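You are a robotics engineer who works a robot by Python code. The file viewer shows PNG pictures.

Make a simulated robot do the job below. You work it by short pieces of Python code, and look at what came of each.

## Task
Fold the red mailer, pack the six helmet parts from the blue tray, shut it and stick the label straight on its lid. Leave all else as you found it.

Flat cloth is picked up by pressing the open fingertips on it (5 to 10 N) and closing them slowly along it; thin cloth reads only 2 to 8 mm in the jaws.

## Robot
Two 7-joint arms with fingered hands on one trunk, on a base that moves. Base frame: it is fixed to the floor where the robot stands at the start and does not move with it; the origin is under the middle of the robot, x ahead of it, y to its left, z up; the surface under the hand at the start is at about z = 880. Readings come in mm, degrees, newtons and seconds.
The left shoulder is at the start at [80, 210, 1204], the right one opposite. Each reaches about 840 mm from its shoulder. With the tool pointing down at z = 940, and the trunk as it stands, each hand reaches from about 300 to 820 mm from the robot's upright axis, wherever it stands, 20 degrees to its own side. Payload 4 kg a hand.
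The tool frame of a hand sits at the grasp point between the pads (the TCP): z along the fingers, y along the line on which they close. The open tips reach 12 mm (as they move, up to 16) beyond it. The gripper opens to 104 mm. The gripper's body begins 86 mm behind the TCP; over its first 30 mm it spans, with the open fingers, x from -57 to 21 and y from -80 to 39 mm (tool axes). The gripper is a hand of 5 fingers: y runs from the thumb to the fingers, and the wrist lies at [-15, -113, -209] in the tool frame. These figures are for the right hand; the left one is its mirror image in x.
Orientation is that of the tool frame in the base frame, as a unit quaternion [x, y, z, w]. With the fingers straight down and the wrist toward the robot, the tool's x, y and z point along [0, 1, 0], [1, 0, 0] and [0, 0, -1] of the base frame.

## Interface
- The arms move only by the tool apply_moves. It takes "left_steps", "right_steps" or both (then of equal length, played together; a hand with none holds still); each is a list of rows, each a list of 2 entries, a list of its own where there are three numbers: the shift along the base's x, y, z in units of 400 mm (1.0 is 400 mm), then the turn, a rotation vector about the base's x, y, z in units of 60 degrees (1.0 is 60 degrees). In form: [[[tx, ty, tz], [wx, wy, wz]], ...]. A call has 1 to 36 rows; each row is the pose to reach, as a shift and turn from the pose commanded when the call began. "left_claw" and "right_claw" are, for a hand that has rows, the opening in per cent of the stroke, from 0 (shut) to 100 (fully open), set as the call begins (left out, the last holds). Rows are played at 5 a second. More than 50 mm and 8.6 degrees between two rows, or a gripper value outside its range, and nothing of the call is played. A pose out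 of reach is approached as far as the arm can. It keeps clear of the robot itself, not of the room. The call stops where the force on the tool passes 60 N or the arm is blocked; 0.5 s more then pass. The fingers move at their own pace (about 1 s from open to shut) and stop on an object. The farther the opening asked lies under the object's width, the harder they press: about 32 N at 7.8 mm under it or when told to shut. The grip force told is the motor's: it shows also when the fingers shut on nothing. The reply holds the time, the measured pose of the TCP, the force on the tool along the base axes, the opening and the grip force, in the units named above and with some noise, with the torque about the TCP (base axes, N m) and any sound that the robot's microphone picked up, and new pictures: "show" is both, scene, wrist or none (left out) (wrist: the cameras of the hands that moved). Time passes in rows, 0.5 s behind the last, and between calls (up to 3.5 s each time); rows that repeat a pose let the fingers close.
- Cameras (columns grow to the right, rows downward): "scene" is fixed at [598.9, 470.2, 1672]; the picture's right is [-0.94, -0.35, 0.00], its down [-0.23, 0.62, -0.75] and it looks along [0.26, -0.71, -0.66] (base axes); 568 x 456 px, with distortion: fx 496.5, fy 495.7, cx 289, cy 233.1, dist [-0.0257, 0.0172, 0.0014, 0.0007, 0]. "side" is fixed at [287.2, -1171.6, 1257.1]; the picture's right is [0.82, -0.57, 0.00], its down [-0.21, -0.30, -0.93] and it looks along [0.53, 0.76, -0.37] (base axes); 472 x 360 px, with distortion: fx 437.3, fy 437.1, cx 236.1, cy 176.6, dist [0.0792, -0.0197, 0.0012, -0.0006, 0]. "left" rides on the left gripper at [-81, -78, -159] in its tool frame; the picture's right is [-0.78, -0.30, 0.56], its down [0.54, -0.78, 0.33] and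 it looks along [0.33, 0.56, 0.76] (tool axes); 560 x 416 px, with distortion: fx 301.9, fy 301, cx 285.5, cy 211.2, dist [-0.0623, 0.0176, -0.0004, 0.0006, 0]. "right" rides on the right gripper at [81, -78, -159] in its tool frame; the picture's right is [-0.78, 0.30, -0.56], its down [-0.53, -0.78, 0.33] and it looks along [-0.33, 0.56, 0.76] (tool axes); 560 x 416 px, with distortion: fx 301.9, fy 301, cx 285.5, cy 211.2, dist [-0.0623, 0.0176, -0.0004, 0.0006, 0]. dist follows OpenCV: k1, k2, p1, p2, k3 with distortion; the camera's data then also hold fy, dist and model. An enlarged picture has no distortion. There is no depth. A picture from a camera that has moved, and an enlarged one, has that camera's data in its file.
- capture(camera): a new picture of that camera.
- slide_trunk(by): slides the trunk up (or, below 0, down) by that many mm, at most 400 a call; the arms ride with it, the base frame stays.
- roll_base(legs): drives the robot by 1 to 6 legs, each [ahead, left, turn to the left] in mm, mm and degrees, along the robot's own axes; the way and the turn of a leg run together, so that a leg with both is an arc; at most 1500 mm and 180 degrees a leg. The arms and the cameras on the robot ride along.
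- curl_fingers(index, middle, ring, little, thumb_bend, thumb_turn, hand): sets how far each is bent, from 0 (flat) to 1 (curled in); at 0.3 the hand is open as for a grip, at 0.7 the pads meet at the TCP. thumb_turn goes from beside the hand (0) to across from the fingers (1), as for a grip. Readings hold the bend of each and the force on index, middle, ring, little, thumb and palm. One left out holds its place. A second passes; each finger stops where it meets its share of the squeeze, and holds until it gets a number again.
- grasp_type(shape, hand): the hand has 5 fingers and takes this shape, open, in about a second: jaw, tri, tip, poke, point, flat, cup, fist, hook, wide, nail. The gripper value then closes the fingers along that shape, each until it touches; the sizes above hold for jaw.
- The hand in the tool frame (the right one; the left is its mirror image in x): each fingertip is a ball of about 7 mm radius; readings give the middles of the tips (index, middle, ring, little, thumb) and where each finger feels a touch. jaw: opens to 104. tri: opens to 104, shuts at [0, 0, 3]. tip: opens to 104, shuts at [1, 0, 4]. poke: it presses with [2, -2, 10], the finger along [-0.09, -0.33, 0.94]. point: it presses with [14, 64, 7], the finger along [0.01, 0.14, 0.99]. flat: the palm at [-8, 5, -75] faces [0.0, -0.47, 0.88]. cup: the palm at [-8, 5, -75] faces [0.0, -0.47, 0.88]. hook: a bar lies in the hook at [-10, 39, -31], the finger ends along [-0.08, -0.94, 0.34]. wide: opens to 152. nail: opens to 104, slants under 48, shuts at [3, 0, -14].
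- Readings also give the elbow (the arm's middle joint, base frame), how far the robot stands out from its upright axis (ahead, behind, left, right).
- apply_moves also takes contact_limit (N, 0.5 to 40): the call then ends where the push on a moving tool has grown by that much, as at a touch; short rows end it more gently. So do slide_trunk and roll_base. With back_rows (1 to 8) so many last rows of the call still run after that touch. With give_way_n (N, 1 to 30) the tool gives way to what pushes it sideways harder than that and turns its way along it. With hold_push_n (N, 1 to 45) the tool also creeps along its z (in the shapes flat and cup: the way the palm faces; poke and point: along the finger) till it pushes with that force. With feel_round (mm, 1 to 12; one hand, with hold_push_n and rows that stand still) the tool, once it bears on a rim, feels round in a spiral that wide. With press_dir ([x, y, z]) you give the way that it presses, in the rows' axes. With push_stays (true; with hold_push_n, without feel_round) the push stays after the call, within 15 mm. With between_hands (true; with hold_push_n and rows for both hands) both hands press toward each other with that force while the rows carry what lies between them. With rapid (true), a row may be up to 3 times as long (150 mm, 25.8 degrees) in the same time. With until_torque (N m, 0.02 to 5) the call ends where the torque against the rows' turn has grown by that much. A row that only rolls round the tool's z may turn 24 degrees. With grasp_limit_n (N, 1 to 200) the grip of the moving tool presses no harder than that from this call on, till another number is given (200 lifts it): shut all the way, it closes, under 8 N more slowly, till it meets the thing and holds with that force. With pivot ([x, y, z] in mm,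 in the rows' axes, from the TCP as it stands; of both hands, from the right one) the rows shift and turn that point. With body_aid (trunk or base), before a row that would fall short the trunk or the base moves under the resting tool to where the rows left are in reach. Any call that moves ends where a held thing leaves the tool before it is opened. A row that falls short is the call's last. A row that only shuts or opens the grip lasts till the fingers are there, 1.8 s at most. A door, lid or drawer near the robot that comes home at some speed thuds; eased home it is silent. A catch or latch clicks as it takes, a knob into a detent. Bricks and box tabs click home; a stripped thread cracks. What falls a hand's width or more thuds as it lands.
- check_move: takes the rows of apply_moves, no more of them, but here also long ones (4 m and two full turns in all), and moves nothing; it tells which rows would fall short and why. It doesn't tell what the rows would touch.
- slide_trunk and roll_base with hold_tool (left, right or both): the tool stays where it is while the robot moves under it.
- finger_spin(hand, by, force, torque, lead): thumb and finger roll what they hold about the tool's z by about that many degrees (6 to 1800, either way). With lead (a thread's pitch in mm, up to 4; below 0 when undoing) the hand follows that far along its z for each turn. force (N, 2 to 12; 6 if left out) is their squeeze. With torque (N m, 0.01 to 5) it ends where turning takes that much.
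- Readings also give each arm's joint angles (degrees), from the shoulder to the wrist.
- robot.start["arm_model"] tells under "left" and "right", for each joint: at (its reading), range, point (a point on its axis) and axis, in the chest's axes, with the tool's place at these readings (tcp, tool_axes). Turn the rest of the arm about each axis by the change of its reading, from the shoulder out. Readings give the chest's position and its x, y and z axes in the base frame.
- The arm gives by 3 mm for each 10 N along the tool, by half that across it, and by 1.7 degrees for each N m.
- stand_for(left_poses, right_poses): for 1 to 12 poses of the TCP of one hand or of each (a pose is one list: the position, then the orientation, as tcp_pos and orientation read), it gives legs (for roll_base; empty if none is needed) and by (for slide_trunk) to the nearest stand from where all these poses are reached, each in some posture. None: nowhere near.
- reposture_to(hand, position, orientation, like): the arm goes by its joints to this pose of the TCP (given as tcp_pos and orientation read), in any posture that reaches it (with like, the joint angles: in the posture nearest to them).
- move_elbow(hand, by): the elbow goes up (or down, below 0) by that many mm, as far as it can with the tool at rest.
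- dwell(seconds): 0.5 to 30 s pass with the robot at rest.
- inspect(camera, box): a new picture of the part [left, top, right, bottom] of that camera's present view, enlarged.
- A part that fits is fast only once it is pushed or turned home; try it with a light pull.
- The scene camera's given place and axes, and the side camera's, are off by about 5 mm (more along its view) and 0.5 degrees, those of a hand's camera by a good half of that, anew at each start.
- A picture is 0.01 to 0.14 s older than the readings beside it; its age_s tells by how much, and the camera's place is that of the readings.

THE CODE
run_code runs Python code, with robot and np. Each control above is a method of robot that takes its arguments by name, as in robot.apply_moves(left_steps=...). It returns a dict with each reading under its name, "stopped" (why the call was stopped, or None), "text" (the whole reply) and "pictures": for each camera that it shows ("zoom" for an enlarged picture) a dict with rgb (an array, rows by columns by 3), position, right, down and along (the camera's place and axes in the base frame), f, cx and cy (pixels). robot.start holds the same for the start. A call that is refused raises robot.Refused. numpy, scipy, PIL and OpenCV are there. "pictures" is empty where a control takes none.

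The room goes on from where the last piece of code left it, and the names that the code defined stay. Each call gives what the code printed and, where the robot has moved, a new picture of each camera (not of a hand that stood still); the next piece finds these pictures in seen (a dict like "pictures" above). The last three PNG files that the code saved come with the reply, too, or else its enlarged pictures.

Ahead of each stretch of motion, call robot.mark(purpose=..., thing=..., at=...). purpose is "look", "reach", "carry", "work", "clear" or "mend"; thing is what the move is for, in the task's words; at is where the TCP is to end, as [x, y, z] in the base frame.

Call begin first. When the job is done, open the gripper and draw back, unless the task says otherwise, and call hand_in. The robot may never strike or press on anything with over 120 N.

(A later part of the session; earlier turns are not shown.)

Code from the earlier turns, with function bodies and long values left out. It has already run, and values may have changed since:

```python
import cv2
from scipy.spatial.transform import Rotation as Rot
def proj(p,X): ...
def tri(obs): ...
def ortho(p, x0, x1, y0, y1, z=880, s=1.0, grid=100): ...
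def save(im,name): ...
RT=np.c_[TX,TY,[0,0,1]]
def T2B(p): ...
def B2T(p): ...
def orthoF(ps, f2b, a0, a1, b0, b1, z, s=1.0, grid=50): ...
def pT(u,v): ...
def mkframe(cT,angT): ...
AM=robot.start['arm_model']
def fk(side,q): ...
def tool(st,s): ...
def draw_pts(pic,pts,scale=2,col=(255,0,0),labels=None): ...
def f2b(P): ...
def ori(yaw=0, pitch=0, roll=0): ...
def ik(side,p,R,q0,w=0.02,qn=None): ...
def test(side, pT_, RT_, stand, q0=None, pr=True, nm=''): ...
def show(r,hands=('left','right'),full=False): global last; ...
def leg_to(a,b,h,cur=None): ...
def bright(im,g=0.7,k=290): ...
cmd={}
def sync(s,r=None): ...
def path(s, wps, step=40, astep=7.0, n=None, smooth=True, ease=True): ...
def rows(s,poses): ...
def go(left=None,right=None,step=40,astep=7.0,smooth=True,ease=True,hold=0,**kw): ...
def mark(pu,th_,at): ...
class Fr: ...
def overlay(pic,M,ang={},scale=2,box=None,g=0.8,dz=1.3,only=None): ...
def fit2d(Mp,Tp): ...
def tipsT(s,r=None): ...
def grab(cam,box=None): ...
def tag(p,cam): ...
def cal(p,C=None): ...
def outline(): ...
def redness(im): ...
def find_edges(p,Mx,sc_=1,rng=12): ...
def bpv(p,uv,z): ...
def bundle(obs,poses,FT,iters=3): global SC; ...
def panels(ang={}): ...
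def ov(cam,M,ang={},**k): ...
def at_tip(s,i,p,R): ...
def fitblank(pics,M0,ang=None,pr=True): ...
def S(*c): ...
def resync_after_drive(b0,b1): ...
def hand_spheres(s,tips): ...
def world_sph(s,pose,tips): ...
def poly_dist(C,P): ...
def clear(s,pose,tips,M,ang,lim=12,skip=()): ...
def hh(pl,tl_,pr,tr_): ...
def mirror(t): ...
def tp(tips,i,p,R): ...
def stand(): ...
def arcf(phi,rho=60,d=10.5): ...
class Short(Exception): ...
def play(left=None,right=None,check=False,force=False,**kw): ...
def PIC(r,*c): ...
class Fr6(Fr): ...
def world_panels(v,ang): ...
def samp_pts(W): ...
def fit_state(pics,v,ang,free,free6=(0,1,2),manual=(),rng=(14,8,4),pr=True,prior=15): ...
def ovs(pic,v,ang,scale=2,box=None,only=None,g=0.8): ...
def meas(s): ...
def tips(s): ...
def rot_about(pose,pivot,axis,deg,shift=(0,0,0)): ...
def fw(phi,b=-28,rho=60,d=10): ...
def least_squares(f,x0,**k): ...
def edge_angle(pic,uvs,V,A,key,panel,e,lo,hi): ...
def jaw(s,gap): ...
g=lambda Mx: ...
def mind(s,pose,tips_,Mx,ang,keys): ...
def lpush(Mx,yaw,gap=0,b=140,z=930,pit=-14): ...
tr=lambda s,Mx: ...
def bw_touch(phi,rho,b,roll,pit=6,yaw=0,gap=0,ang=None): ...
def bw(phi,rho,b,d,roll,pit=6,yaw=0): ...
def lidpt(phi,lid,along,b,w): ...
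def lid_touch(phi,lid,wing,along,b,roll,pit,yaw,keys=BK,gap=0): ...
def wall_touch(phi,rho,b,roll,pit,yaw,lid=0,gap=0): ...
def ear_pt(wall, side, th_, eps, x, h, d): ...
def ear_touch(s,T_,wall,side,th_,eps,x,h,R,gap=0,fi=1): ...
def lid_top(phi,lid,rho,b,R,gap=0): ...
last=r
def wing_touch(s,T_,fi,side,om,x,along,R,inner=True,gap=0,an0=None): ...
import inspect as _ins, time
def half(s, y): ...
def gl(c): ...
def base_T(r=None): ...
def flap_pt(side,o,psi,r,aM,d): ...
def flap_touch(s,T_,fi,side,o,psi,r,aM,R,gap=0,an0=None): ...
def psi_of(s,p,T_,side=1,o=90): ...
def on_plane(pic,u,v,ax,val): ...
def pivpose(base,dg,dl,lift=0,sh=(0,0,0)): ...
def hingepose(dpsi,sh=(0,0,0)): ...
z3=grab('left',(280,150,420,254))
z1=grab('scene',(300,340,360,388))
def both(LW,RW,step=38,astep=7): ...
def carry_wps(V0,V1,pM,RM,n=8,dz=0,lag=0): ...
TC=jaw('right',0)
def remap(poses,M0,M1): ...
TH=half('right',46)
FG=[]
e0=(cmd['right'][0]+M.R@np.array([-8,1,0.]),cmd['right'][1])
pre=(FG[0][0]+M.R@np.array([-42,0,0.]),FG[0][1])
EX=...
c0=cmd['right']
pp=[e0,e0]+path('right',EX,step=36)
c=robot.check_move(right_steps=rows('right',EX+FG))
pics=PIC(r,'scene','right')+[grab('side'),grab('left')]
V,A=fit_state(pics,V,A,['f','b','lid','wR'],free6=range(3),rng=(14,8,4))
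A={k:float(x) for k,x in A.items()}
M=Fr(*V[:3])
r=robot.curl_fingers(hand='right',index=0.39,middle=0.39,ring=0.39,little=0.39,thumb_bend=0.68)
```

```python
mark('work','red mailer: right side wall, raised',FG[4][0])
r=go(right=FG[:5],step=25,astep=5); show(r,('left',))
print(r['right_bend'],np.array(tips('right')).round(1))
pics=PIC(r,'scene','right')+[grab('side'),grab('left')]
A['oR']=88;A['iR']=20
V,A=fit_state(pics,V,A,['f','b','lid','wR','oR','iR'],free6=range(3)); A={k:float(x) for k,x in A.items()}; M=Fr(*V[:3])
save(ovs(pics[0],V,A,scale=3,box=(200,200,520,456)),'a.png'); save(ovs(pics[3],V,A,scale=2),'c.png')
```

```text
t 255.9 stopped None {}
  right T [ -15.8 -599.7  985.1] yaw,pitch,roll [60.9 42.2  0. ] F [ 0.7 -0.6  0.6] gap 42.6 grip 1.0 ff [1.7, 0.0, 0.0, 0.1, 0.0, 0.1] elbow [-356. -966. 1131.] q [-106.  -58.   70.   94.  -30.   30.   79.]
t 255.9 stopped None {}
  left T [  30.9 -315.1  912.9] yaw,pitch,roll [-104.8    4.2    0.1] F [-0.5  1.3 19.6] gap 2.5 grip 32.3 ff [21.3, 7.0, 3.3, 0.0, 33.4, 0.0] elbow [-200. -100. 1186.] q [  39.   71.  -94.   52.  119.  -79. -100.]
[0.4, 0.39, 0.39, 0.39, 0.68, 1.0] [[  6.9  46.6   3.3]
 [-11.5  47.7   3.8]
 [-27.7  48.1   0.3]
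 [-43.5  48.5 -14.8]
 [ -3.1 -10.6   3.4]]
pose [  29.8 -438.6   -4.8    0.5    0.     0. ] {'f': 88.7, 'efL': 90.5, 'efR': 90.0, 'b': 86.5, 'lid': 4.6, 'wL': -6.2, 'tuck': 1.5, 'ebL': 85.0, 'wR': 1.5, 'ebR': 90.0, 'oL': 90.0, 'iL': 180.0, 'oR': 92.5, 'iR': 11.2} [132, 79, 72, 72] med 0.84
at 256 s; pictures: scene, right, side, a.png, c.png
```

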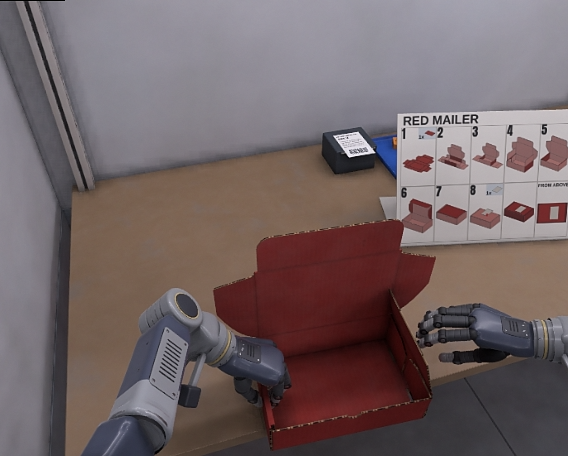

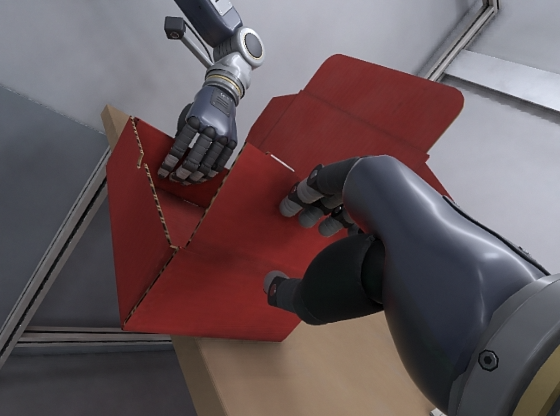

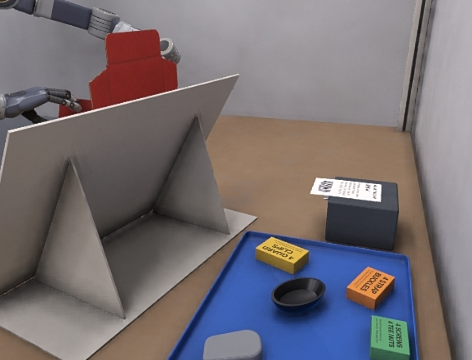

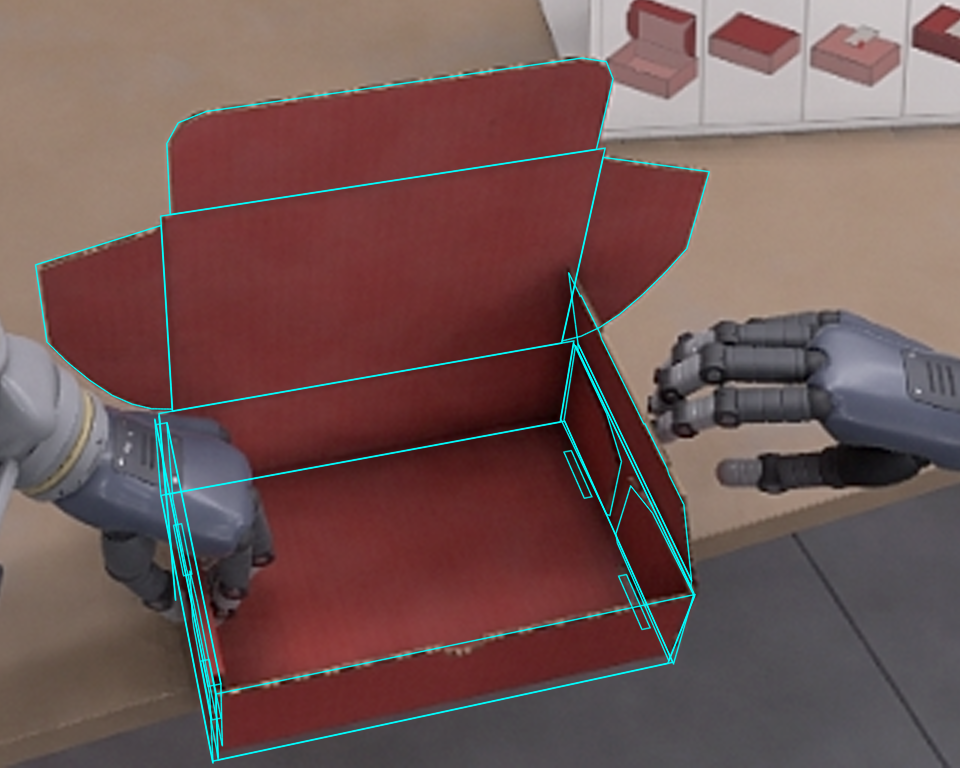

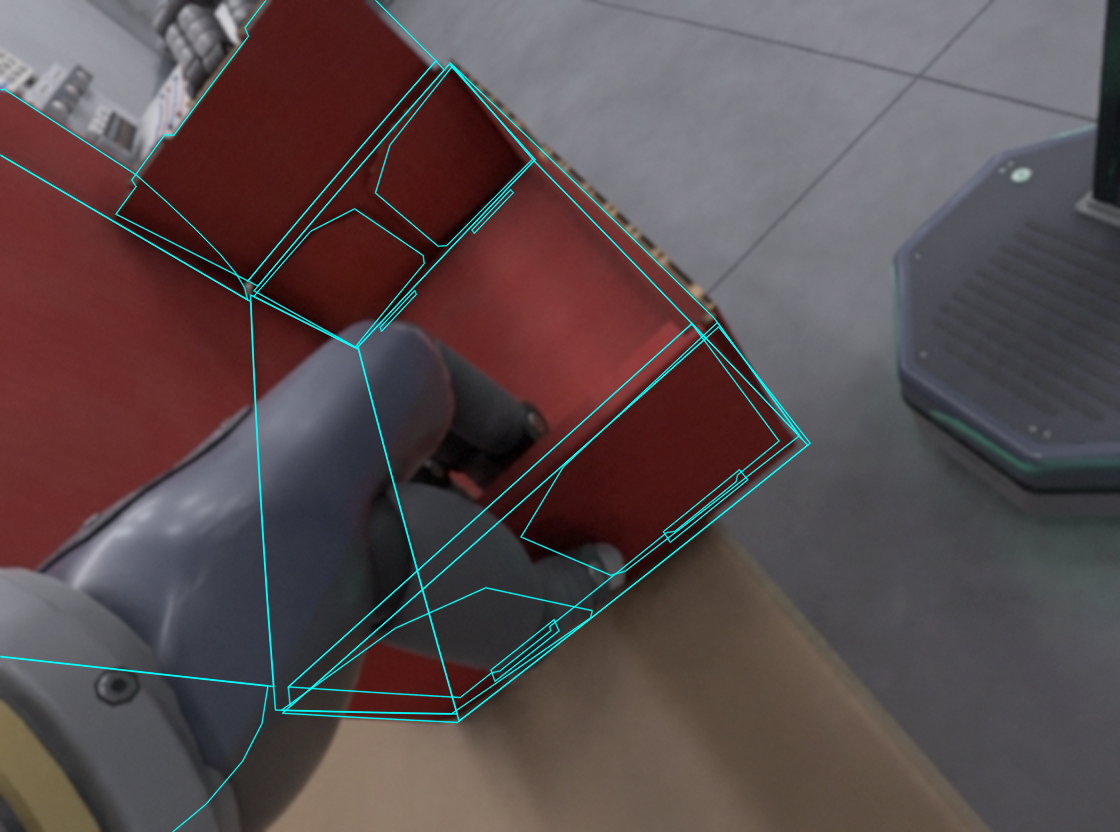

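```python
V[:3]=[33.2,-439.3,-4.75]; A.update(f=85.5,b=89.5,lid=2,oR=90); M=Fr(*V[:3]); Y0=V[2]+90
TH=np.array(tips('right')); G2=[]
for o,psi,rr,aM,ry,pit,gap in ((90,48,42,-6,-18,34,0),(90,75,40,-6,-12,22,0)):
    p_,m_,d_,an=flap_touch('right',TH,1,-1,o,psi,rr,aM,ori(Y0+ry,pit,0),gap); G2.append(p_)
for z,ry,pit,aM in ((954,-6,11,-19),(940,-3,7,-20),(922,-1,5,-20),(901,0,3,-20)):
    G2.append(tp(TH,4,M([aM,-140,z]),ori(Y0+ry,pit,0)))
c=robot.check_move(right_steps=rows('right',G2+[(M([-26,-127.7,902]),ori(Y0,3,21))])); print(c['text'].split('\n')[0][:400])
mark('work','red mailer: right inner wall, rolled over',G2[-1][0])
r=go(right=G2[:4],step=12,astep=4)
print(M.inv(tipsT('right')).round(1))
if not r['stopped'] and np.linalg.norm(r['right_ft_force'])<8.5:
    r=go(right=G2[4:],step=10); print(M.inv(tipsT('right')).round(1))
show(r,('left',))
z1=grab('scene',(330,280,490,408)); save(cv2.resize(bright(z1['rgb']),None,fx=1.5,fy=1.5),'a.png')
z3=grab('left',(100,0,340,178)); save(cv2.resize(bright(z3['rgb']),None,fx=1.5,fy=1.5),'c.png')
```

```text
right hand would fall short: row 1, 2, 3, 4, 5, 6, 7 (row 1: joint 1 at its end (1 is at the shoulder); short by 13.0 mm and 6.0 degrees; another posture of the arm reaches the last pose; with body_aid the robot looks for a place from which the rows are in reach)
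right hand would fall short: row 2, 3, 4, 5, 6, 7, 8, 9, 10, 11, 12, 13 (row 2: joint 1 at its end (1 is at the shoulder); short by 4.0 mm and 1.0 degrees; another posture of the arm reaches the last pose; with body_aid the robot looks for a place from which the rows are in reach)
Traceback (most recent call last):
  File "code153", line 9, in <module>
    r=go(right=G2[:4],step=12,astep=4)
  File "code16", line 53, in go
    return play(**ps,**kw)
  File "code36", line 9, in play
    if not txt.startswith('every row is in reach'): print(txt); raise Short()
                                                                ^^^^^^^^^^^^^
Short
at 256 s; pictures: scene, side
```

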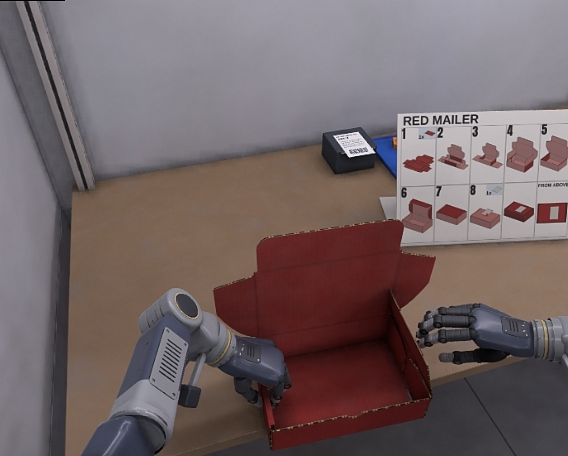

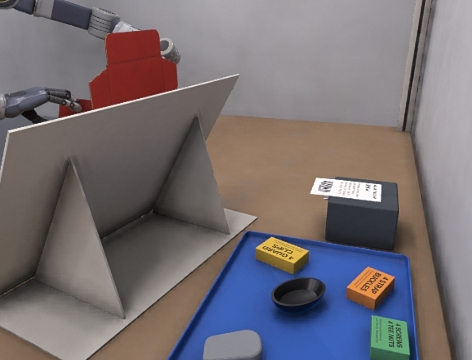

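```python
def chain(side,poses,q0,st=None,w=0.02):
    st=st or stand(); Rz=Rot.from_euler('z',st[2],degrees=True).as_matrix(); o=np.array([st[0],st[1],st[3]]); q=np.array(q0,float); out=[]
    for p_,R_ in poses:
        q,e,ea=ik(side,Rz.T@(p_-o),Rz.T@R_,q,w=w); out.append((q,e,ea,fk(side,q)[2]@Rz.T+o))
    return out
def swivel(side,q0,sg,n=60,ds=4):
    q=np.array(q0,float); p0,R0_,_,_=fk(side,q); out=[]; prev=None; rg=np.array(AM[side]['range'])
    for i in range(n):
        J=np.array([np.r_[fk(side,q+1e-3*e)[0]-p0,200*Rot.from_matrix(fk(side,q+1e-3*e)[1]@R0_.T).as_rotvec()]-np.r_[fk(side,q)[0]-p0,200*Rot.from_matrix(fk(side,q)[1]@R0_.T).as_rotvec()] for e in np.eye(7)]).T
        nv=np.linalg.svd(J)[2][-1]
        if prev is None: nv*=sg*np.sign(nv[0])
        elif nv@prev<0: nv=-nv
        prev=nv; q1=q+ds*nv
        if (q1<rg[:,0]).any() or (q1>rg[:,1]).any(): break
        q,_,_=ik(side,p0,R0_,q1); out.append(q)
    return out
st_=stand(); o_=np.array([st_[0],st_[1],st_[3]])
for q in swivel('right',last['right_joint angles'],1,n=90,ds=5)[::3]: print(q.round(0),(fk('right',q)[2][3]+o_).round(0))
```

```text
[-106.  -57.   71.   94.  -34.   31.   81.] [-362. -963. 1123.]
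[-104.  -52.   75.   94.  -45.   34.   89.] [-374. -950. 1101.]
[-102.  -46.   79.   94.  -55.   38.   95.] [-386. -931. 1077.]
[-101.  -40.   84.   94.  -65.   44.  100.] [-397. -907. 1052.]
[-100.  -33.   90.   94.  -74.   51.  103.] [-404. -876. 1029.]
[-101.  -25.   98.   94.  -82.   58.  105.] [-408. -841. 1010.]
[-105.  -19.  107.   94.  -88.   64.  106.] [-408. -808.  996.]
at 256 s; pictures: none, as the robot has not moved
```

```python
print(np.array(AM['right']['axis']).round(2),AM['right']['at'])
qc=np.array(last['right_joint angles'])
ret=(cmd['right'][0]+[-25,-110,15],cmd['right'][1])
ch=chain('right',path('right',[ret],step=15),qc); q1_=ch[-1][0]; print('retreat',q1_.round(0),ch[-1][1])
tgt=(M([-25,-250,1005]),ori(Y0-26,42,0))
for seed in ([30,20,-50,90,30,-40,-30],[50,0,-50,100,60,-40,-60],[20,30,-40,90,0,-30,0],[60,10,-70,90,-40,20,70],[30,20,-60,95,-90,20,90]):
    q2_,e,ea,Pq=test('right',tgt[0],tgt[1],st_,seed,pr=False)
    tr_=np.array([fk('right',q1_*(1-u)+q2_*u)[0]+o_ for u in np.linspace(0,1,9)])
    print(q2_.round(0),round(e,1),'elbow',Pq[3].round(0)); print('   ',tr_.round(0).tolist())
```

```text
[[ 0.  -0.  -1. ]
 [-0.7 -0.7 -0. ]
 [ 0.5 -0.5 -0.7]
 [-0.5 -0.8  0.3]
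 [ 0.5  0.1  0.9]
 [ 0.  -1.   0. ]
 [ 0.6 -0.  -0.8]] [45.94, 45.73, -23.6, 114.16, 34.18, -115.19, 2.87]
retreat [-94. -64.  71.  89. -27.  49.  77.] 0.0001795401432704444
[ 54.  17. -30.  89.  86. -85. -74.] 0.0 elbow [-378. -778.  990.]
    [[-39.0, -708.0, 998.0], [-35.0, -776.0, 931.0], [-64.0, -814.0, 846.0], [-97.0, -788.0, 774.0], [-96.0, -718.0, 749.0], [-57.0, -651.0, 784.0], [-11.0, -624.0, 860.0], [8.0, -641.0, 943.0], [-12.0, -686.0, 1005.0]]
[ 62.  19. -41.  89.  89. -82. -74.] 0.0 elbow [-385. -794.  994.]
    [[-39.0, -708.0, 998.0], [-42.0, -773.0, 925.0], [-73.0, -801.0, 838.0], [-101.0, -765.0, 771.0], [-89.0, -690.0, 756.0], [-41.0, -629.0, 801.0], [5.0, -612.0, 880.0], [18.0, -637.0, 956.0], [-12.0, -686.0, 1005.0]]
[ 44.  16. -18.  89.  83. -88. -75.] 0.0 elbow [-371. -763.  988.]
    [[-39.0, -708.0, 998.0], [-27.0, -778.0, 937.0], [-53.0, -824.0, 855.0], [-89.0, -811.0, 780.0], [-98.0, -746.0, 747.0], [-68.0, -676.0, 772.0], [-25.0, -640.0, 844.0], [-0.0, -647.0, 931.0], [-12.0, -686.0, 1005.0]]
[ 84.  50. -94.  89. -51.  51.  94.] 0.0 elbow [-409. -945. 1091.]
    [[-39.0, -708.0, 998.0], [-131.0, -674.0, 907.0], [-162.0, -576.0, 905.0], [-127.0, -490.0, 976.0], [-70.0, -455.0, 1074.0], [-26.0, -463.0, 1150.0], [1.0, -496.0, 1166.0], [16.0, -566.0, 1110.0], [-12.0, -686.0, 1005.0]]
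[ 72.  23. -56.  89. -85.  77. 106.] 0.0 elbow [-396. -821. 1002.]
    [[-39.0, -708.0, 998.0], [-130.0, -703.0, 912.0], [-184.0, -638.0, 886.0], [-181.0, -561.0, 910.0], [-139.0, -512.0, 963.0], [-86.0, -504.0, 1017.0], [-41.0, -532.0, 1049.0], [-12.0, -593.0, 1045.0], [-12.0, -686.0, 1005.0]]
at 256 s; pictures: none, as the robot has not moved
```

```python
rng_=np.random.default_rng(0); cands=[]
def seg_dev(P,a,b):
    d=b-a; t=np.clip((P-a)@d/(d@d+1e-9),0,1); return np.linalg.norm(P-a-t[:,None]*d,axis=1).max()
t0=time.time()
Es=[]
for yaw,pit,pos in ((50,55,(-30,-740,1020)),(35,60,(-10,-760,1040)),(55,45,(-30,-720,1020)),(20,62,(30,-780,1050))):
    E=(np.array(pos,float),ori(yaw,pit,0)); qE,e,ea,_=test('right',E[0],E[1],st_,[30,15,-20,90,70,-50,-60],pr=False)
    if e<1: Es+=[(E,q) for q in [qE]+swivel('right',qE,1,n=9,ds=8)[2::3]+swivel('right',qE,-1,n=9,ds=8)[2::3]]
print(len(Es))
while time.time()-t0<40:
    yaw,pit=rng_.uniform(0,60),rng_.uniform(42,75); S_=(np.array([rng_.uniform(-120,60),rng_.uniform(-850,-700),rng_.uniform(1000,1100)]),ori(yaw,pit,0))
    ch=chain('right',path('right',[S_],step=60,astep=15),qc,st_); qS=ch[-1][0]
    if max(c[1] for c in ch)>2: continue
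    for E,qE in Es:
        P_t=np.array([fk('right',qS*(1-u)+qE*u)[0]+o_ for u in np.linspace(0,1,9)])
        dv=seg_dev(P_t,S_[0],E[0]); sk=min(S_[0][2],E[0][2])-P_t[:,2].min()
        cands.append((dv+2*max(sk-30,0),dv,sk,S_,yaw,pit,qS,E,qE,P_t))
cands.sort(key=lambda c:c[0]); print(len(cands))
for c in cands[:6]: print('dev %.0f sink %.0f'%(c[1],c[2]),c[3][0].round(0),round(c[4]),round(c[5]),c[6].round(0),'->',c[7][0],c[8].round(0))
```

```text
28
3696
dev 92 sink 26 [ -56. -713. 1075.] 10 65 [-20. -34.  25. 121. -28.  16.  43.] -> [ -30. -720. 1020.] [ 87.  24. -65.  93. 101. -76. -75.]
dev 95 sink 25 [   9. -753. 1061.] 1 66 [-20. -19.  28. 111. -28.  11.  38.] -> [ -30. -720. 1020.] [ 87.  24. -65.  93. 101. -76. -75.]
dev 98 sink 21 [   2. -751. 1069.] 0 66 [-17. -20.  25. 113. -28.  10.  38.] -> [ -30. -720. 1020.] [ 87.  24. -65.  93. 101. -76. -75.]
dev 95 sink 44 [ -86. -704. 1011.] 1 61 [  8. -39.  -1. 116. -23.  23.  22.] -> [ -30. -720. 1020.] [ 87.  24. -65.  93. 101. -76. -75.]
dev 96 sink 48 [ -90. -729. 1002.] 5 60 [ -5. -40.  14. 115. -23.  24.  31.] -> [ -30. -720. 1020.] [ 87.  24. -65.  93. 101. -76. -75.]
dev 81 sink 57 [-106. -752. 1027.] 1 54 [ -5. -45.  17. 125. -34.  13.  46.] -> [ -30. -720. 1020.] [ 87.  24. -65.  93. 101. -76. -75.]
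at 256 s; pictures: none, as the robot has not moved
```

```python
Ss=[c for c in cands[:150]]; seenS={}
for c in Ss: seenS[tuple(c[3][0].round(1))]=c
Es=[]
for yaw,pit,pos in ((55,48,(-45,-770,1000)),(50,52,(-50,-760,1010)),(58,45,(-40,-750,1010))):
    E=(np.array(pos,float),ori(yaw,pit,0)); qE,e,ea,_=test('right',E[0],E[1],st_,[80,24,-60,90,100,-76,-75],pr=False)
    if e<1: Es+=[(E,q) for q in [qE]+swivel('right',qE,1,n=9,ds=8)[2::3]+swivel('right',qE,-1,n=9,ds=8)[2::3]]
c2=[]
for c in seenS.values():
    for E,qE in Es:
        if abs(qE[0])>92: continue
        qS=c[6]; F_=[fk('right',qS*(1-u)+qE*u) for u in np.linspace(0,1,9)]; P_t=np.array([f_[0]+o_ for f_ in F_])
        dv=seg_dev(P_t,c[3][0],E[0]); sk=min(c[3][0][2],E[0][2])-P_t[:,2].min()
        c2.append((dv+2*max(sk-25,0),dv,sk,c[3],c[4],c[5],qS,E,qE,F_))
c2.sort(key=lambda c:c[0])
for c in c2[:5]:
    cl=min(mind('right',(f_[0]+o_,f_[1]),TH,M,{**A,'oR':o,'iR':0},['oR','iR','wR','lid','tuck','f'])[0] for f_ in c[9] for o in (38,52))
    print('dev %.0f sink %.0f clear %.0f'%(c[1],c[2],cl),c[3][0].round(0),round(c[4]),round(c[5]),c[6].round(0),'->',c[7][0],c[8].round(0)); print('    ',np.array([f_[0]+o_ for f_ in c[9]]).round(0).tolist())
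```

```text
dev 104 sink 0 clear 28 [   9. -753. 1061.] 1 66 [-20. -19.  28. 111. -28.  11.  38.] -> [ -40. -750. 1010.] [ 91.  35. -74.  86. 113. -75. -82.]
     [[9.0, -753.0, 1061.0], [34.0, -772.0, 1036.0], [61.0, -768.0, 1016.0], [86.0, -750.0, 1010.0], [99.0, -730.0, 1014.0], [93.0, -716.0, 1019.0], [67.0, -715.0, 1019.0], [21.0, -727.0, 1013.0], [-40.0, -750.0, 1010.0]]
dev 109 sink -0 clear 27 [   2. -751. 1069.] 0 66 [-17. -20.  25. 113. -28.  10.  38.] -> [ -40. -750. 1010.] [ 91.  35. -74.  86. 113. -75. -82.]
     [[2.0, -751.0, 1069.0], [28.0, -771.0, 1043.0], [56.0, -768.0, 1022.0], [81.0, -750.0, 1014.0], [95.0, -729.0, 1017.0], [90.0, -715.0, 1020.0], [65.0, -714.0, 1019.0], [20.0, -726.0, 1013.0], [-40.0, -750.0, 1010.0]]
dev 123 sink 25 clear 43 [  24. -778. 1081.] 11 74 [-53. -21.  64. 101. -25.  28.  48.] -> [ -40. -750. 1010.] [ 91.  35. -74.  86. 113. -75. -82.]
     [[24.0, -778.0, 1081.0], [40.0, -810.0, 1035.0], [61.0, -808.0, 996.0], [89.0, -783.0, 985.0], [113.0, -752.0, 1000.0], [116.0, -730.0, 1023.0], [91.0, -722.0, 1033.0], [38.0, -730.0, 1025.0], [-40.0, -750.0, 1010.0]]
dev 132 sink 3 clear 10 [ -56. -713. 1075.] 10 65 [-20. -34.  25. 121. -28.  16.  43.] -> [ -40. -750. 1010.] [ 91.  35. -74.  86. 113. -75. -82.]
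     [[-56.0, -713.0, 1075.0], [-23.0, -742.0, 1044.0], [12.0, -741.0, 1017.0], [46.0, -722.0, 1007.0], [72.0, -700.0, 1013.0], [77.0, -688.0, 1022.0], [60.0, -692.0, 1024.0], [19.0, -713.0, 1017.0], [-40.0, -750.0, 1010.0]]
dev 116 sink 36 clear 6 [-106. -752. 1027.] 1 54 [ -5. -45.  17. 125. -34.  13.  46.] -> [ -40. -750. 1010.] [ 91.  35. -74.  86. 113. -75. -82.]
     [[-106.0, -752.0, 1027.0], [-72.0, -773.0, 1001.0], [-31.0, -766.0, 978.0], [14.0, -742.0, 974.0], [49.0, -715.0, 987.0], [63.0, -698.0, 1004.0], [51.0, -696.0, 1012.0], [15.0, -714.0, 1012.0], [-40.0, -750.0, 1010.0]]
at 256 s; pictures: none, as the robot has not moved
```

```python
S_=(np.array([5,-768,1061.]),ori(1,66,0)); sm=(cmd['right'][0]+[-8,-95,30],ori(45,48,0))
mark('mend','right arm: out of its joint limit',S_[0])
r=go(right=[sm,S_],step=30,astep=7)
pics=PIC(r,'scene')+[grab('side'),grab('left')]
for o0 in (35,50):
    V1,A1=fit_state(pics,V,{**A,'oR':o0,'iR':0},['oR','iR'],free6=(),rng=(20,10,5))
qS=np.array(r['right_joint angles'])
E=(np.array([-40,-765,1010.]),ori(58,45,0)); qE,e,ea,_=test('right',E[0],E[1],stand(),[88,33,-72,86,112,-75,-82])
F_=[fk('right',qS*(1-u)+qE*u) for u in np.linspace(0,1,13)]
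print(np.array([f_[0]+o_ for f_ in F_]).round(0).tolist())
print(min(mind('right',(f_[0]+o_,f_[1]),TH,M,A1,['oR','iR','wR','lid','tuck','f'])[0] for f_ in F_))
save(ovs(pics[0],V,A1,scale=3,box=(200,200,568,456)),'a.png')
```

```text
t 259.1 stopped None {}
  right T [   2.1 -768.5 1060.3] yaw,pitch,roll [ 0.7 65.8 -0. ] F [0.3 0.1 0.1] gap 43.2 grip 0.1 ff [0.0, 0.0, 0.0, 0.0, 0.0, 0.1] elbow [-527. -743. 1010.] q [-19. -21.  30. 111. -33.  14.  44.]
pose [  33.2 -439.3   -4.8    0.5    0.     0. ] {'f': 85.5, 'efL': 90.5, 'efR': 90.0, 'b': 89.5, 'lid': 2.0, 'wL': -6.2, 'tuck': 1.5, 'ebL': 85.0, 'wR': 1.5, 'ebR': 90.0, 'oL': 90.0, 'iL': 180.0, 'oR': 45.1, 'iR': -3.4} [153, 66, 99] med 0.70
pose [  33.2 -439.3   -4.8    0.5    0.     0. ] {'f': 85.5, 'efL': 90.5, 'efR': 90.0, 'b': 89.5, 'lid': 2.0, 'wL': -6.2, 'tuck': 1.5, 'ebL': 85.0, 'wR': 1.5, 'ebR': 90.0, 'oL': 90.0, 'iL': 180.0, 'oR': 45.1, 'iR': -3.4} [153, 66, 99] med 0.70
 right err 0 0 [ 90.  35. -71.  84. 113. -78. -83.] elbow [-432. -878. 1032.] wrist [-148. -966. 1078.]
[[0.0, -767.0, 1061.0], [17.0, -788.0, 1044.0], [35.0, -798.0, 1024.0], [54.0, -796.0, 1008.0], [72.0, -786.0, 998.0], [87.0, -771.0, 995.0], [96.0, -756.0, 997.0], [97.0, -743.0, 1001.0], [88.0, -735.0, 1005.0], [68.0, -733.0, 1007.0], [40.0, -738.0, 1007.0], [3.0, -749.0, 1007.0], [-40.0, -765.0, 1009.0]]
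40.16702220594478
at 259 s; pictures: scene, right, side, a.png
```

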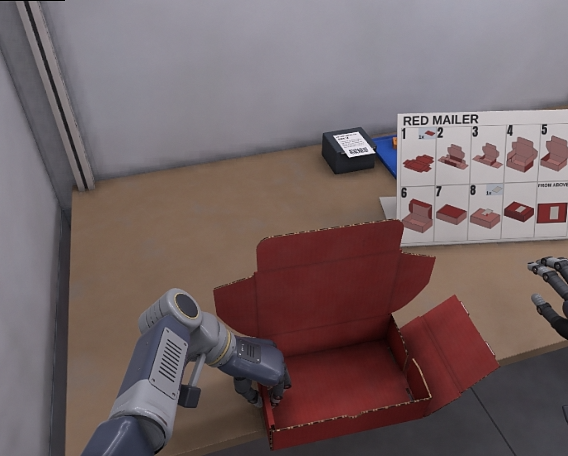

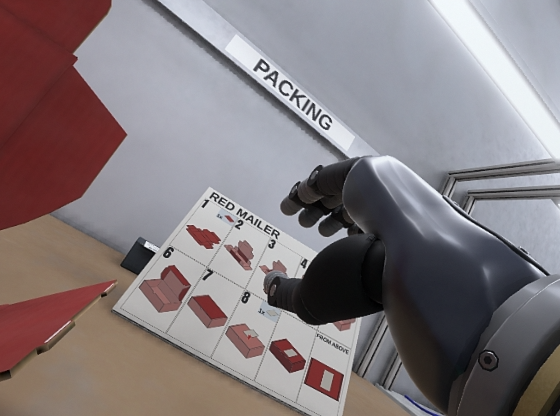

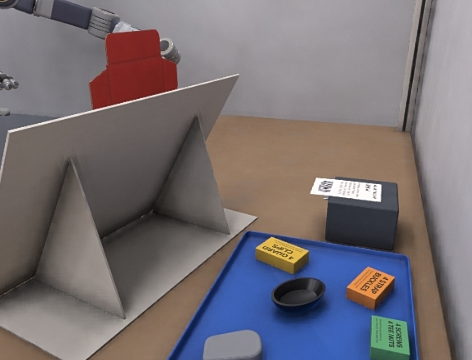

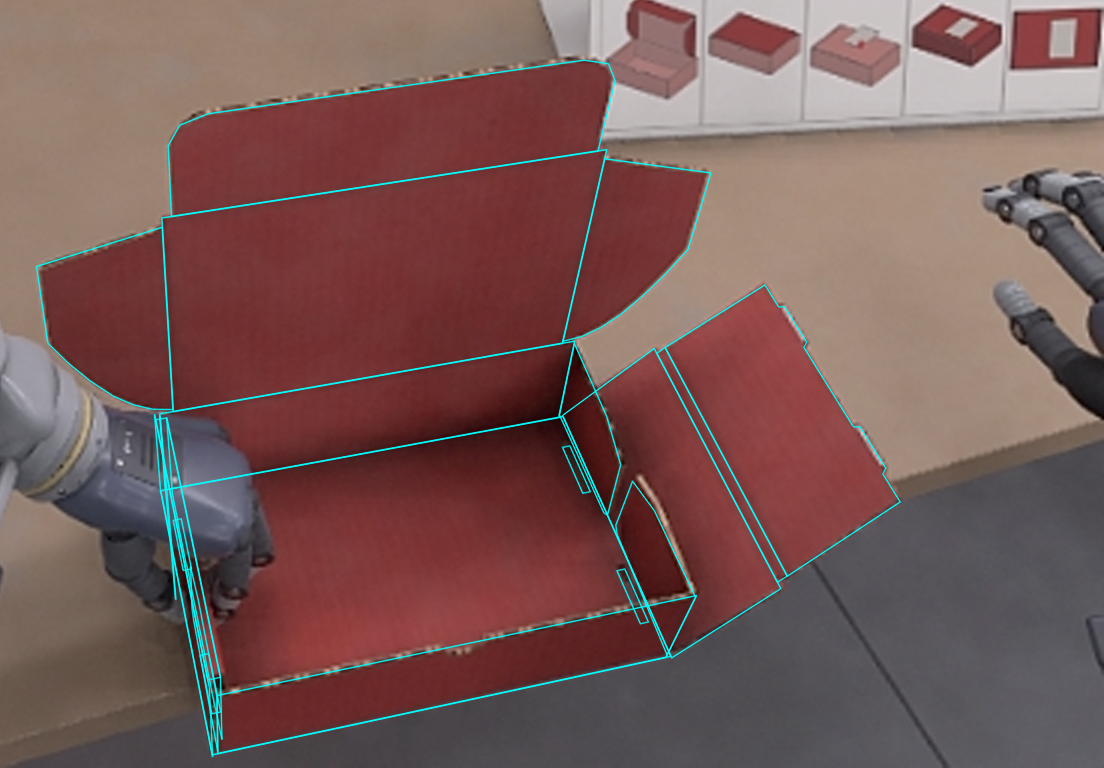

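```python
def repost(s,pose,like=None):
    kw={'like':[float(x) for x in like]} if like is not None else {}
    r=robot.reposture_to(hand=s,position=[float(x) for x in T2B(pose[0]).ravel()],orientation=[float(x) for x in Rot.from_matrix(RT@pose[1]).as_quat()],**kw)
    show(r,(s,)); cmd[s]=pose if not r['stopped'] else meas(s); return r
A['oR']=45;A['iR']=-3
G1=[flap_touch('right',TH,1,-1,o,psi,rr,aM,ori(Y0+ry,pit,0),gap)[0] for o,psi,rr,aM,ry,pit,gap in ((45,-3,45,-20,-28,46,10),(64,12,45,-16,-26,45,0),(88,18,44,-10,-22,42,0))]
for c in chain('right',G1+G2,qE): print(c[0].round(0),round(c[1],1))
mark('mend','right arm: out of its joint limit',E[0])
r=repost('right',E,qE); show(r,('left',)); print(r.get('left_still pressing with'),r['right_bend'])
```

```text
[ 91.  22. -78.  75. 107. -74. -97.] 0.0
[ 88.  22. -80.  88. 103. -68. -85.] 0.0
[ 75.  26. -79.  90. 100. -60. -77.] 0.0
[ 64.  34. -78.  90.  96. -57. -68.] 0.0
[ 53.  45. -77.  87.  91. -59. -58.] 0.0
[ 44.  54. -78.  82.  90. -63. -54.] 0.0
[ 41.  55. -79.  80.  89. -65. -55.] 0.0
[ 39.  55. -80.  77.  88. -65. -57.] 0.0
[ 38.  54. -81.  75.  87. -64. -59.] 0.0
t 263.3 stopped None {}
  right T [ -39.7 -765.1 1010.9] yaw,pitch,roll [57.8 44.9  0. ] F [ 0.6 -0.3 -0.1] gap 43.2 grip 0.0 ff [0.0, 0.0, 0.0, 0.0, 0.0, 0.1] elbow [-436. -891. 1037.] q [ 92.  37. -75.  84. 116. -76. -84.]
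t 263.3 stopped None {}
  left T [  30.9 -315.1  912.7] yaw,pitch,roll [-104.6    4.3   -0. ] F [ 0.4  1.6 20. ] gap 2.7 grip 32.3 ff [21.0, 7.0, 3.2, 0.0, 33.4, 0.0] elbow [-202.  -99. 1184.] q [  39.   71.  -94.   51.  119.  -79. -100.]
20 [0.39, 0.39, 0.39, 0.39, 0.68, 1.0]
at 263 s; pictures: scene, right, side
```

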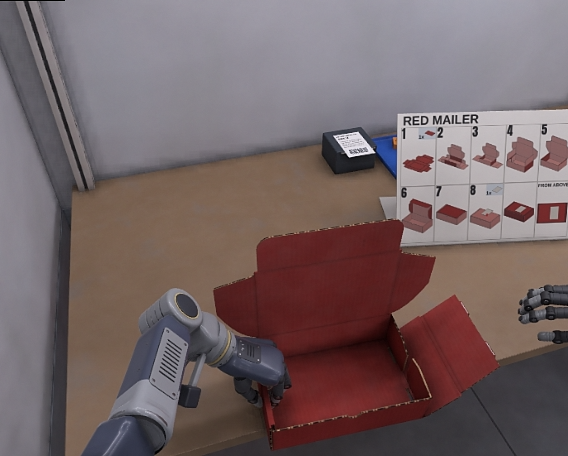

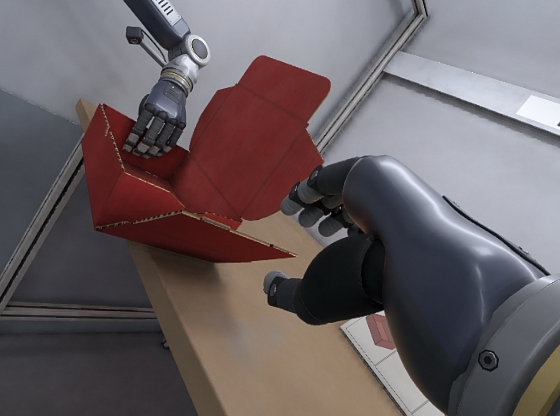

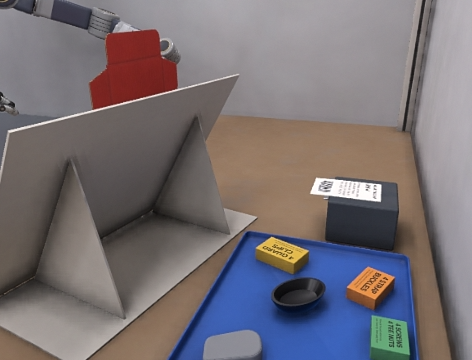

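```python
w0=(G1[0][0]+[-8,-45,14],G1[0][1]); print(w0[0].round(0),G1[0][0].round(0))
bad=[(q[0].round(0).tolist(),c) for q in path('right',[w0,G1[0]],step=10) for c in [clear('right',q,TH,M,A,lim=7)] if c]; print(bad)
go(right=[w0]+G1+G2,step=20,astep=4,check=True)
```

```text
[ -44. -751.  926.] [ -36. -706.  912.]
[]
32 rows: every row is in reach
at 263 s; pictures: scene, side
```

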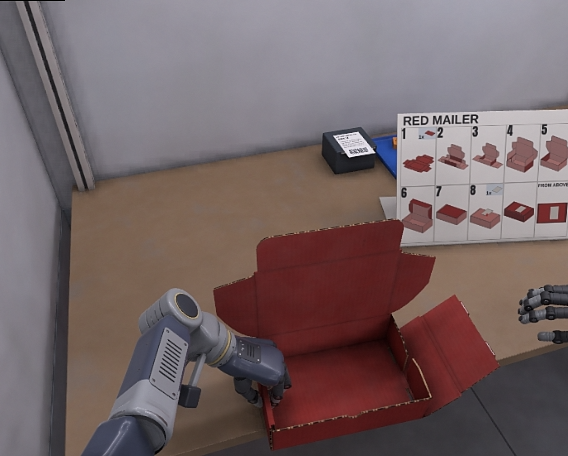

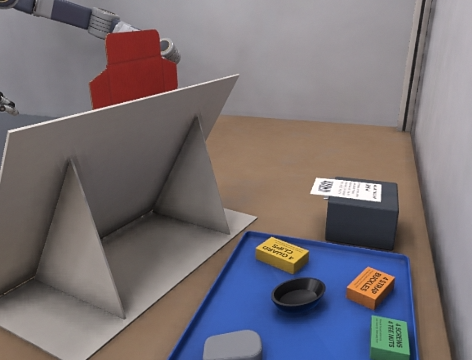

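```python
mark('work','red mailer: right side wall raised, inner wall rolled over',G2[-1][0])
r=go(right=[w0]+G1+G2[:4],step=20,astep=4)
print(M.inv(tipsT('right')).round(1))
if not r['stopped'] and np.linalg.norm(r['right_ft_force'])<8.5:
    r=go(right=G2[4:],step=10); print(M.inv(tipsT('right')).round(1))
show(r,('left',))
z1=grab('scene',(330,280,490,408)); save(cv2.resize(bright(z1['rgb']),None,fx=1.5,fy=1.5),'a.png')
z3=grab('left',(100,0,340,178)); save(cv2.resize(bright(z3['rgb']),None,fx=1.5,fy=1.5),'c.png')
```

```text
t 269.7 stopped None {}
  right T [   1.4 -568.2  948.2] yaw,pitch,roll [82.1  7.2 -0.2] F [-1.  -2.8  5.7] gap 40.6 grip 3.6 ff [0.6, 2.9, 0.1, 0.0, 3.3, 0.0] elbow [-234. -897. 1125.] q [ 42.  58. -82.  81.  92. -62. -54.]
[[ -23.9  -83.9  950.1]
 [  -5.4  -83.3  950.9]
 [   9.3  -84.9  954. ]
 [  24.9  -87.2  969.1]
 [ -23.1 -138.7  945.8]]
t 270.9 stopped None {}
  right T [   1.3 -566.8  907.4] yaw,pitch,roll [85.1  3.2  0.2] F [-0.4 -3.3  4.8] gap 41.1 grip 3.9 ff [0.4, 1.6, 0.1, 0.1, 4.9, 0.0] elbow [-226. -886. 1117.] q [ 38.  57. -85.  76.  90. -62. -58.]
[[ -26.   -83.9  906.1]
 [  -9.4  -83.   906.6]
 [   6.6  -81.8  909.7]
 [  22.4  -82.2  924.7]
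 [ -22.4 -138.8  904.7]]
t 270.9 stopped None {}
  left T [  31.  -315.3  912.5] yaw,pitch,roll [-104.7    4.2    0.1] F [ 1.4  0.8 19.5] gap 2.7 grip 32.2 ff [21.2, 7.1, 3.1, 0.0, 33.3, 0.0] elbow [-202.  -99. 1184.] q [  39.   71.  -94.   52.  119.  -79. -100.]
at 271 s; pictures: scene, right, side, a.png, c.png
```

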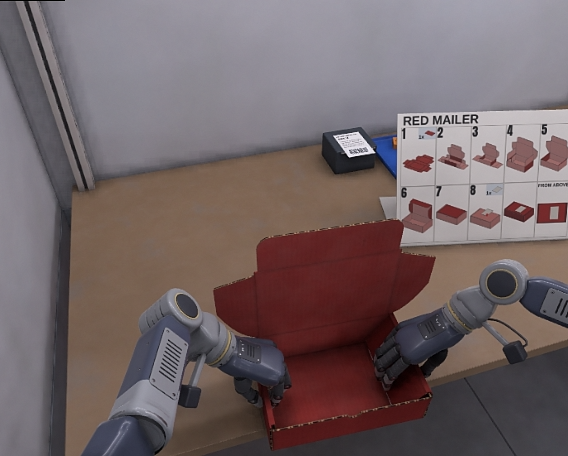

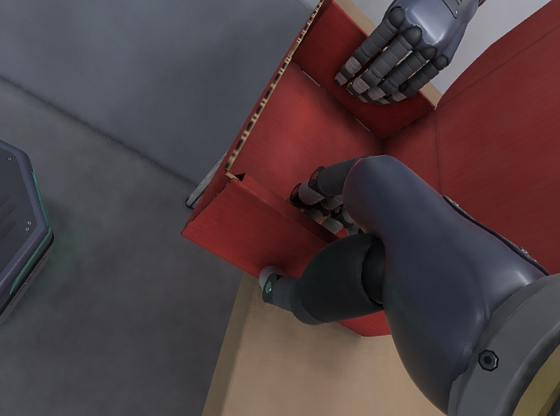

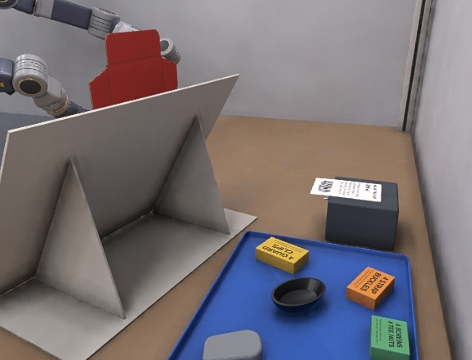

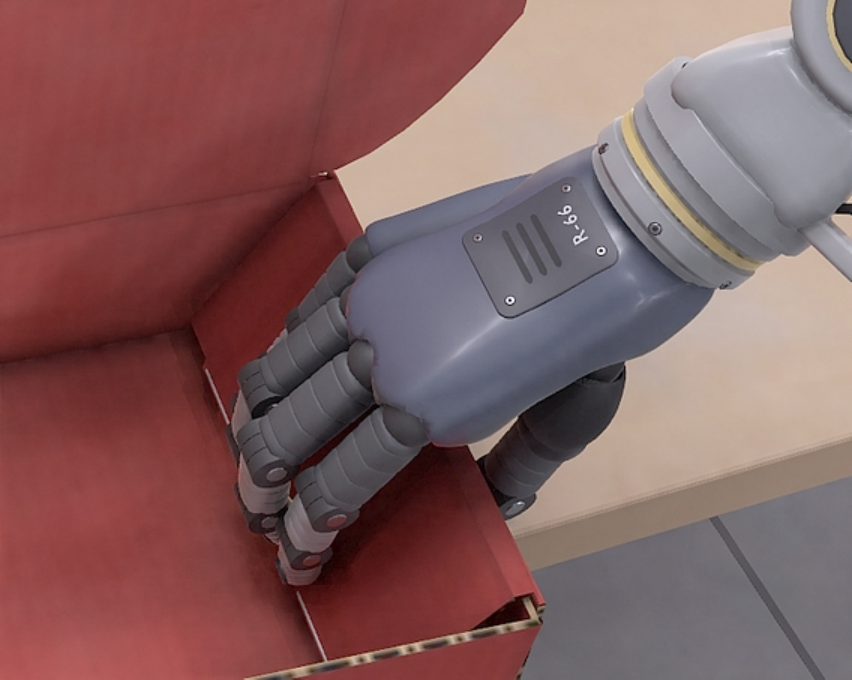

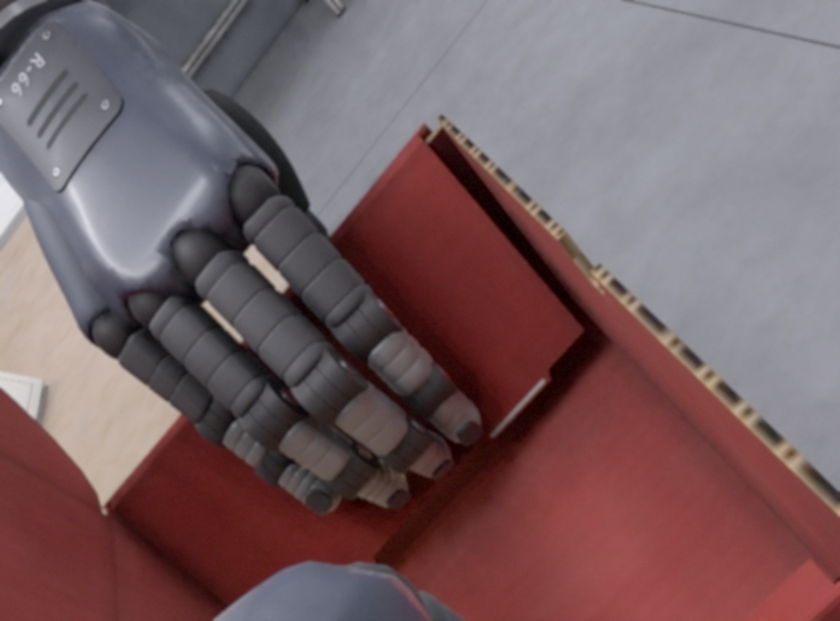

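```python
mark('work','red mailer: right inner wall, pressed out against the ears',cmd['right'][0])
r=robot.curl_fingers(hand='right',index=0.75,middle=0.75,ring=0.75,little=0.7); show(r,('right',)); print(r['right_bend'],M.inv(tipsT('right')).round(1))
q2=(cmd['right'][0]+M.R@np.array([0,0,-3.]),cmd['right'][1])
r=play(right=[q2]*4,rc=0); show(r,('left',))
print(r['right_bend'],r['right_touch']); print(M.inv(tipsT('right')).round(1))
z1=grab('scene',(330,280,490,408)); save(cv2.resize(bright(z1['rgb']),None,fx=1.5,fy=1.5),'a.png')
z3=grab('left',(100,0,340,178)); save(cv2.resize(bright(z3['rgb']),None,fx=1.5,fy=1.5),'c.png')
```

```text
t 272.2 stopped None {}
  right T [  -0.8 -567.4  904.7] yaw,pitch,roll [85.4  2.9  0.4] F [-0.2 -1.4  0.7] gap 5.8 grip 10.2 ff [3.0, 0.1, 5.6, 0.9, 11.0, 0.0] elbow [-227. -884. 1118.] q [ 38.  57. -85.  75.  90. -62. -58.]
[0.7, 0.55, 0.71, 0.68, 0.63, 1.0] [[ -31.4 -118.9  904.3]
 [ -12.3 -103.7  902.7]
 [   4.2 -120.4  910.2]
 [  20.2 -119.4  915.7]
 [ -24.7 -139.1  901.5]]
t 273.4 stopped None {}
  right T [   0.4 -565.3  901.8] yaw,pitch,roll [85.2  3.2  0.2] F [0.5 1.6 0.6] gap 18.6 grip 0.1 ff [0.0, 0.0, 0.1, 1.0, 0.1, 0.1] elbow [-226. -884. 1115.] q [ 38.  57. -85.  75.  90. -61. -58.]
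t 273.4 stopped None {}
  left T [  31.  -315.2  912.5] yaw,pitch,roll [-104.8    4.2    0.1] F [-1.   0.3 19.3] gap 2.7 grip 31.9 ff [21.2, 7.4, 3.4, 0.1, 33.1, 0.0] elbow [-199. -101. 1188.] q [  39.   71.  -94.   52.  119.  -79. -100.]
[0.6, 0.66, 0.6, 0.69, 0.64, 1.0] [None, None, None, [-43.5, 4.6, -13.1], None]
[[ -27.7 -107.2  898.8]
 [ -11.3 -115.5  898.6]
 [   6.5 -108.1  902.4]
 [  20.2 -120.   914.7]
 [ -21.8 -142.9  898.4]]
at 274 s; pictures: scene, right, side, a.png, c.png
```

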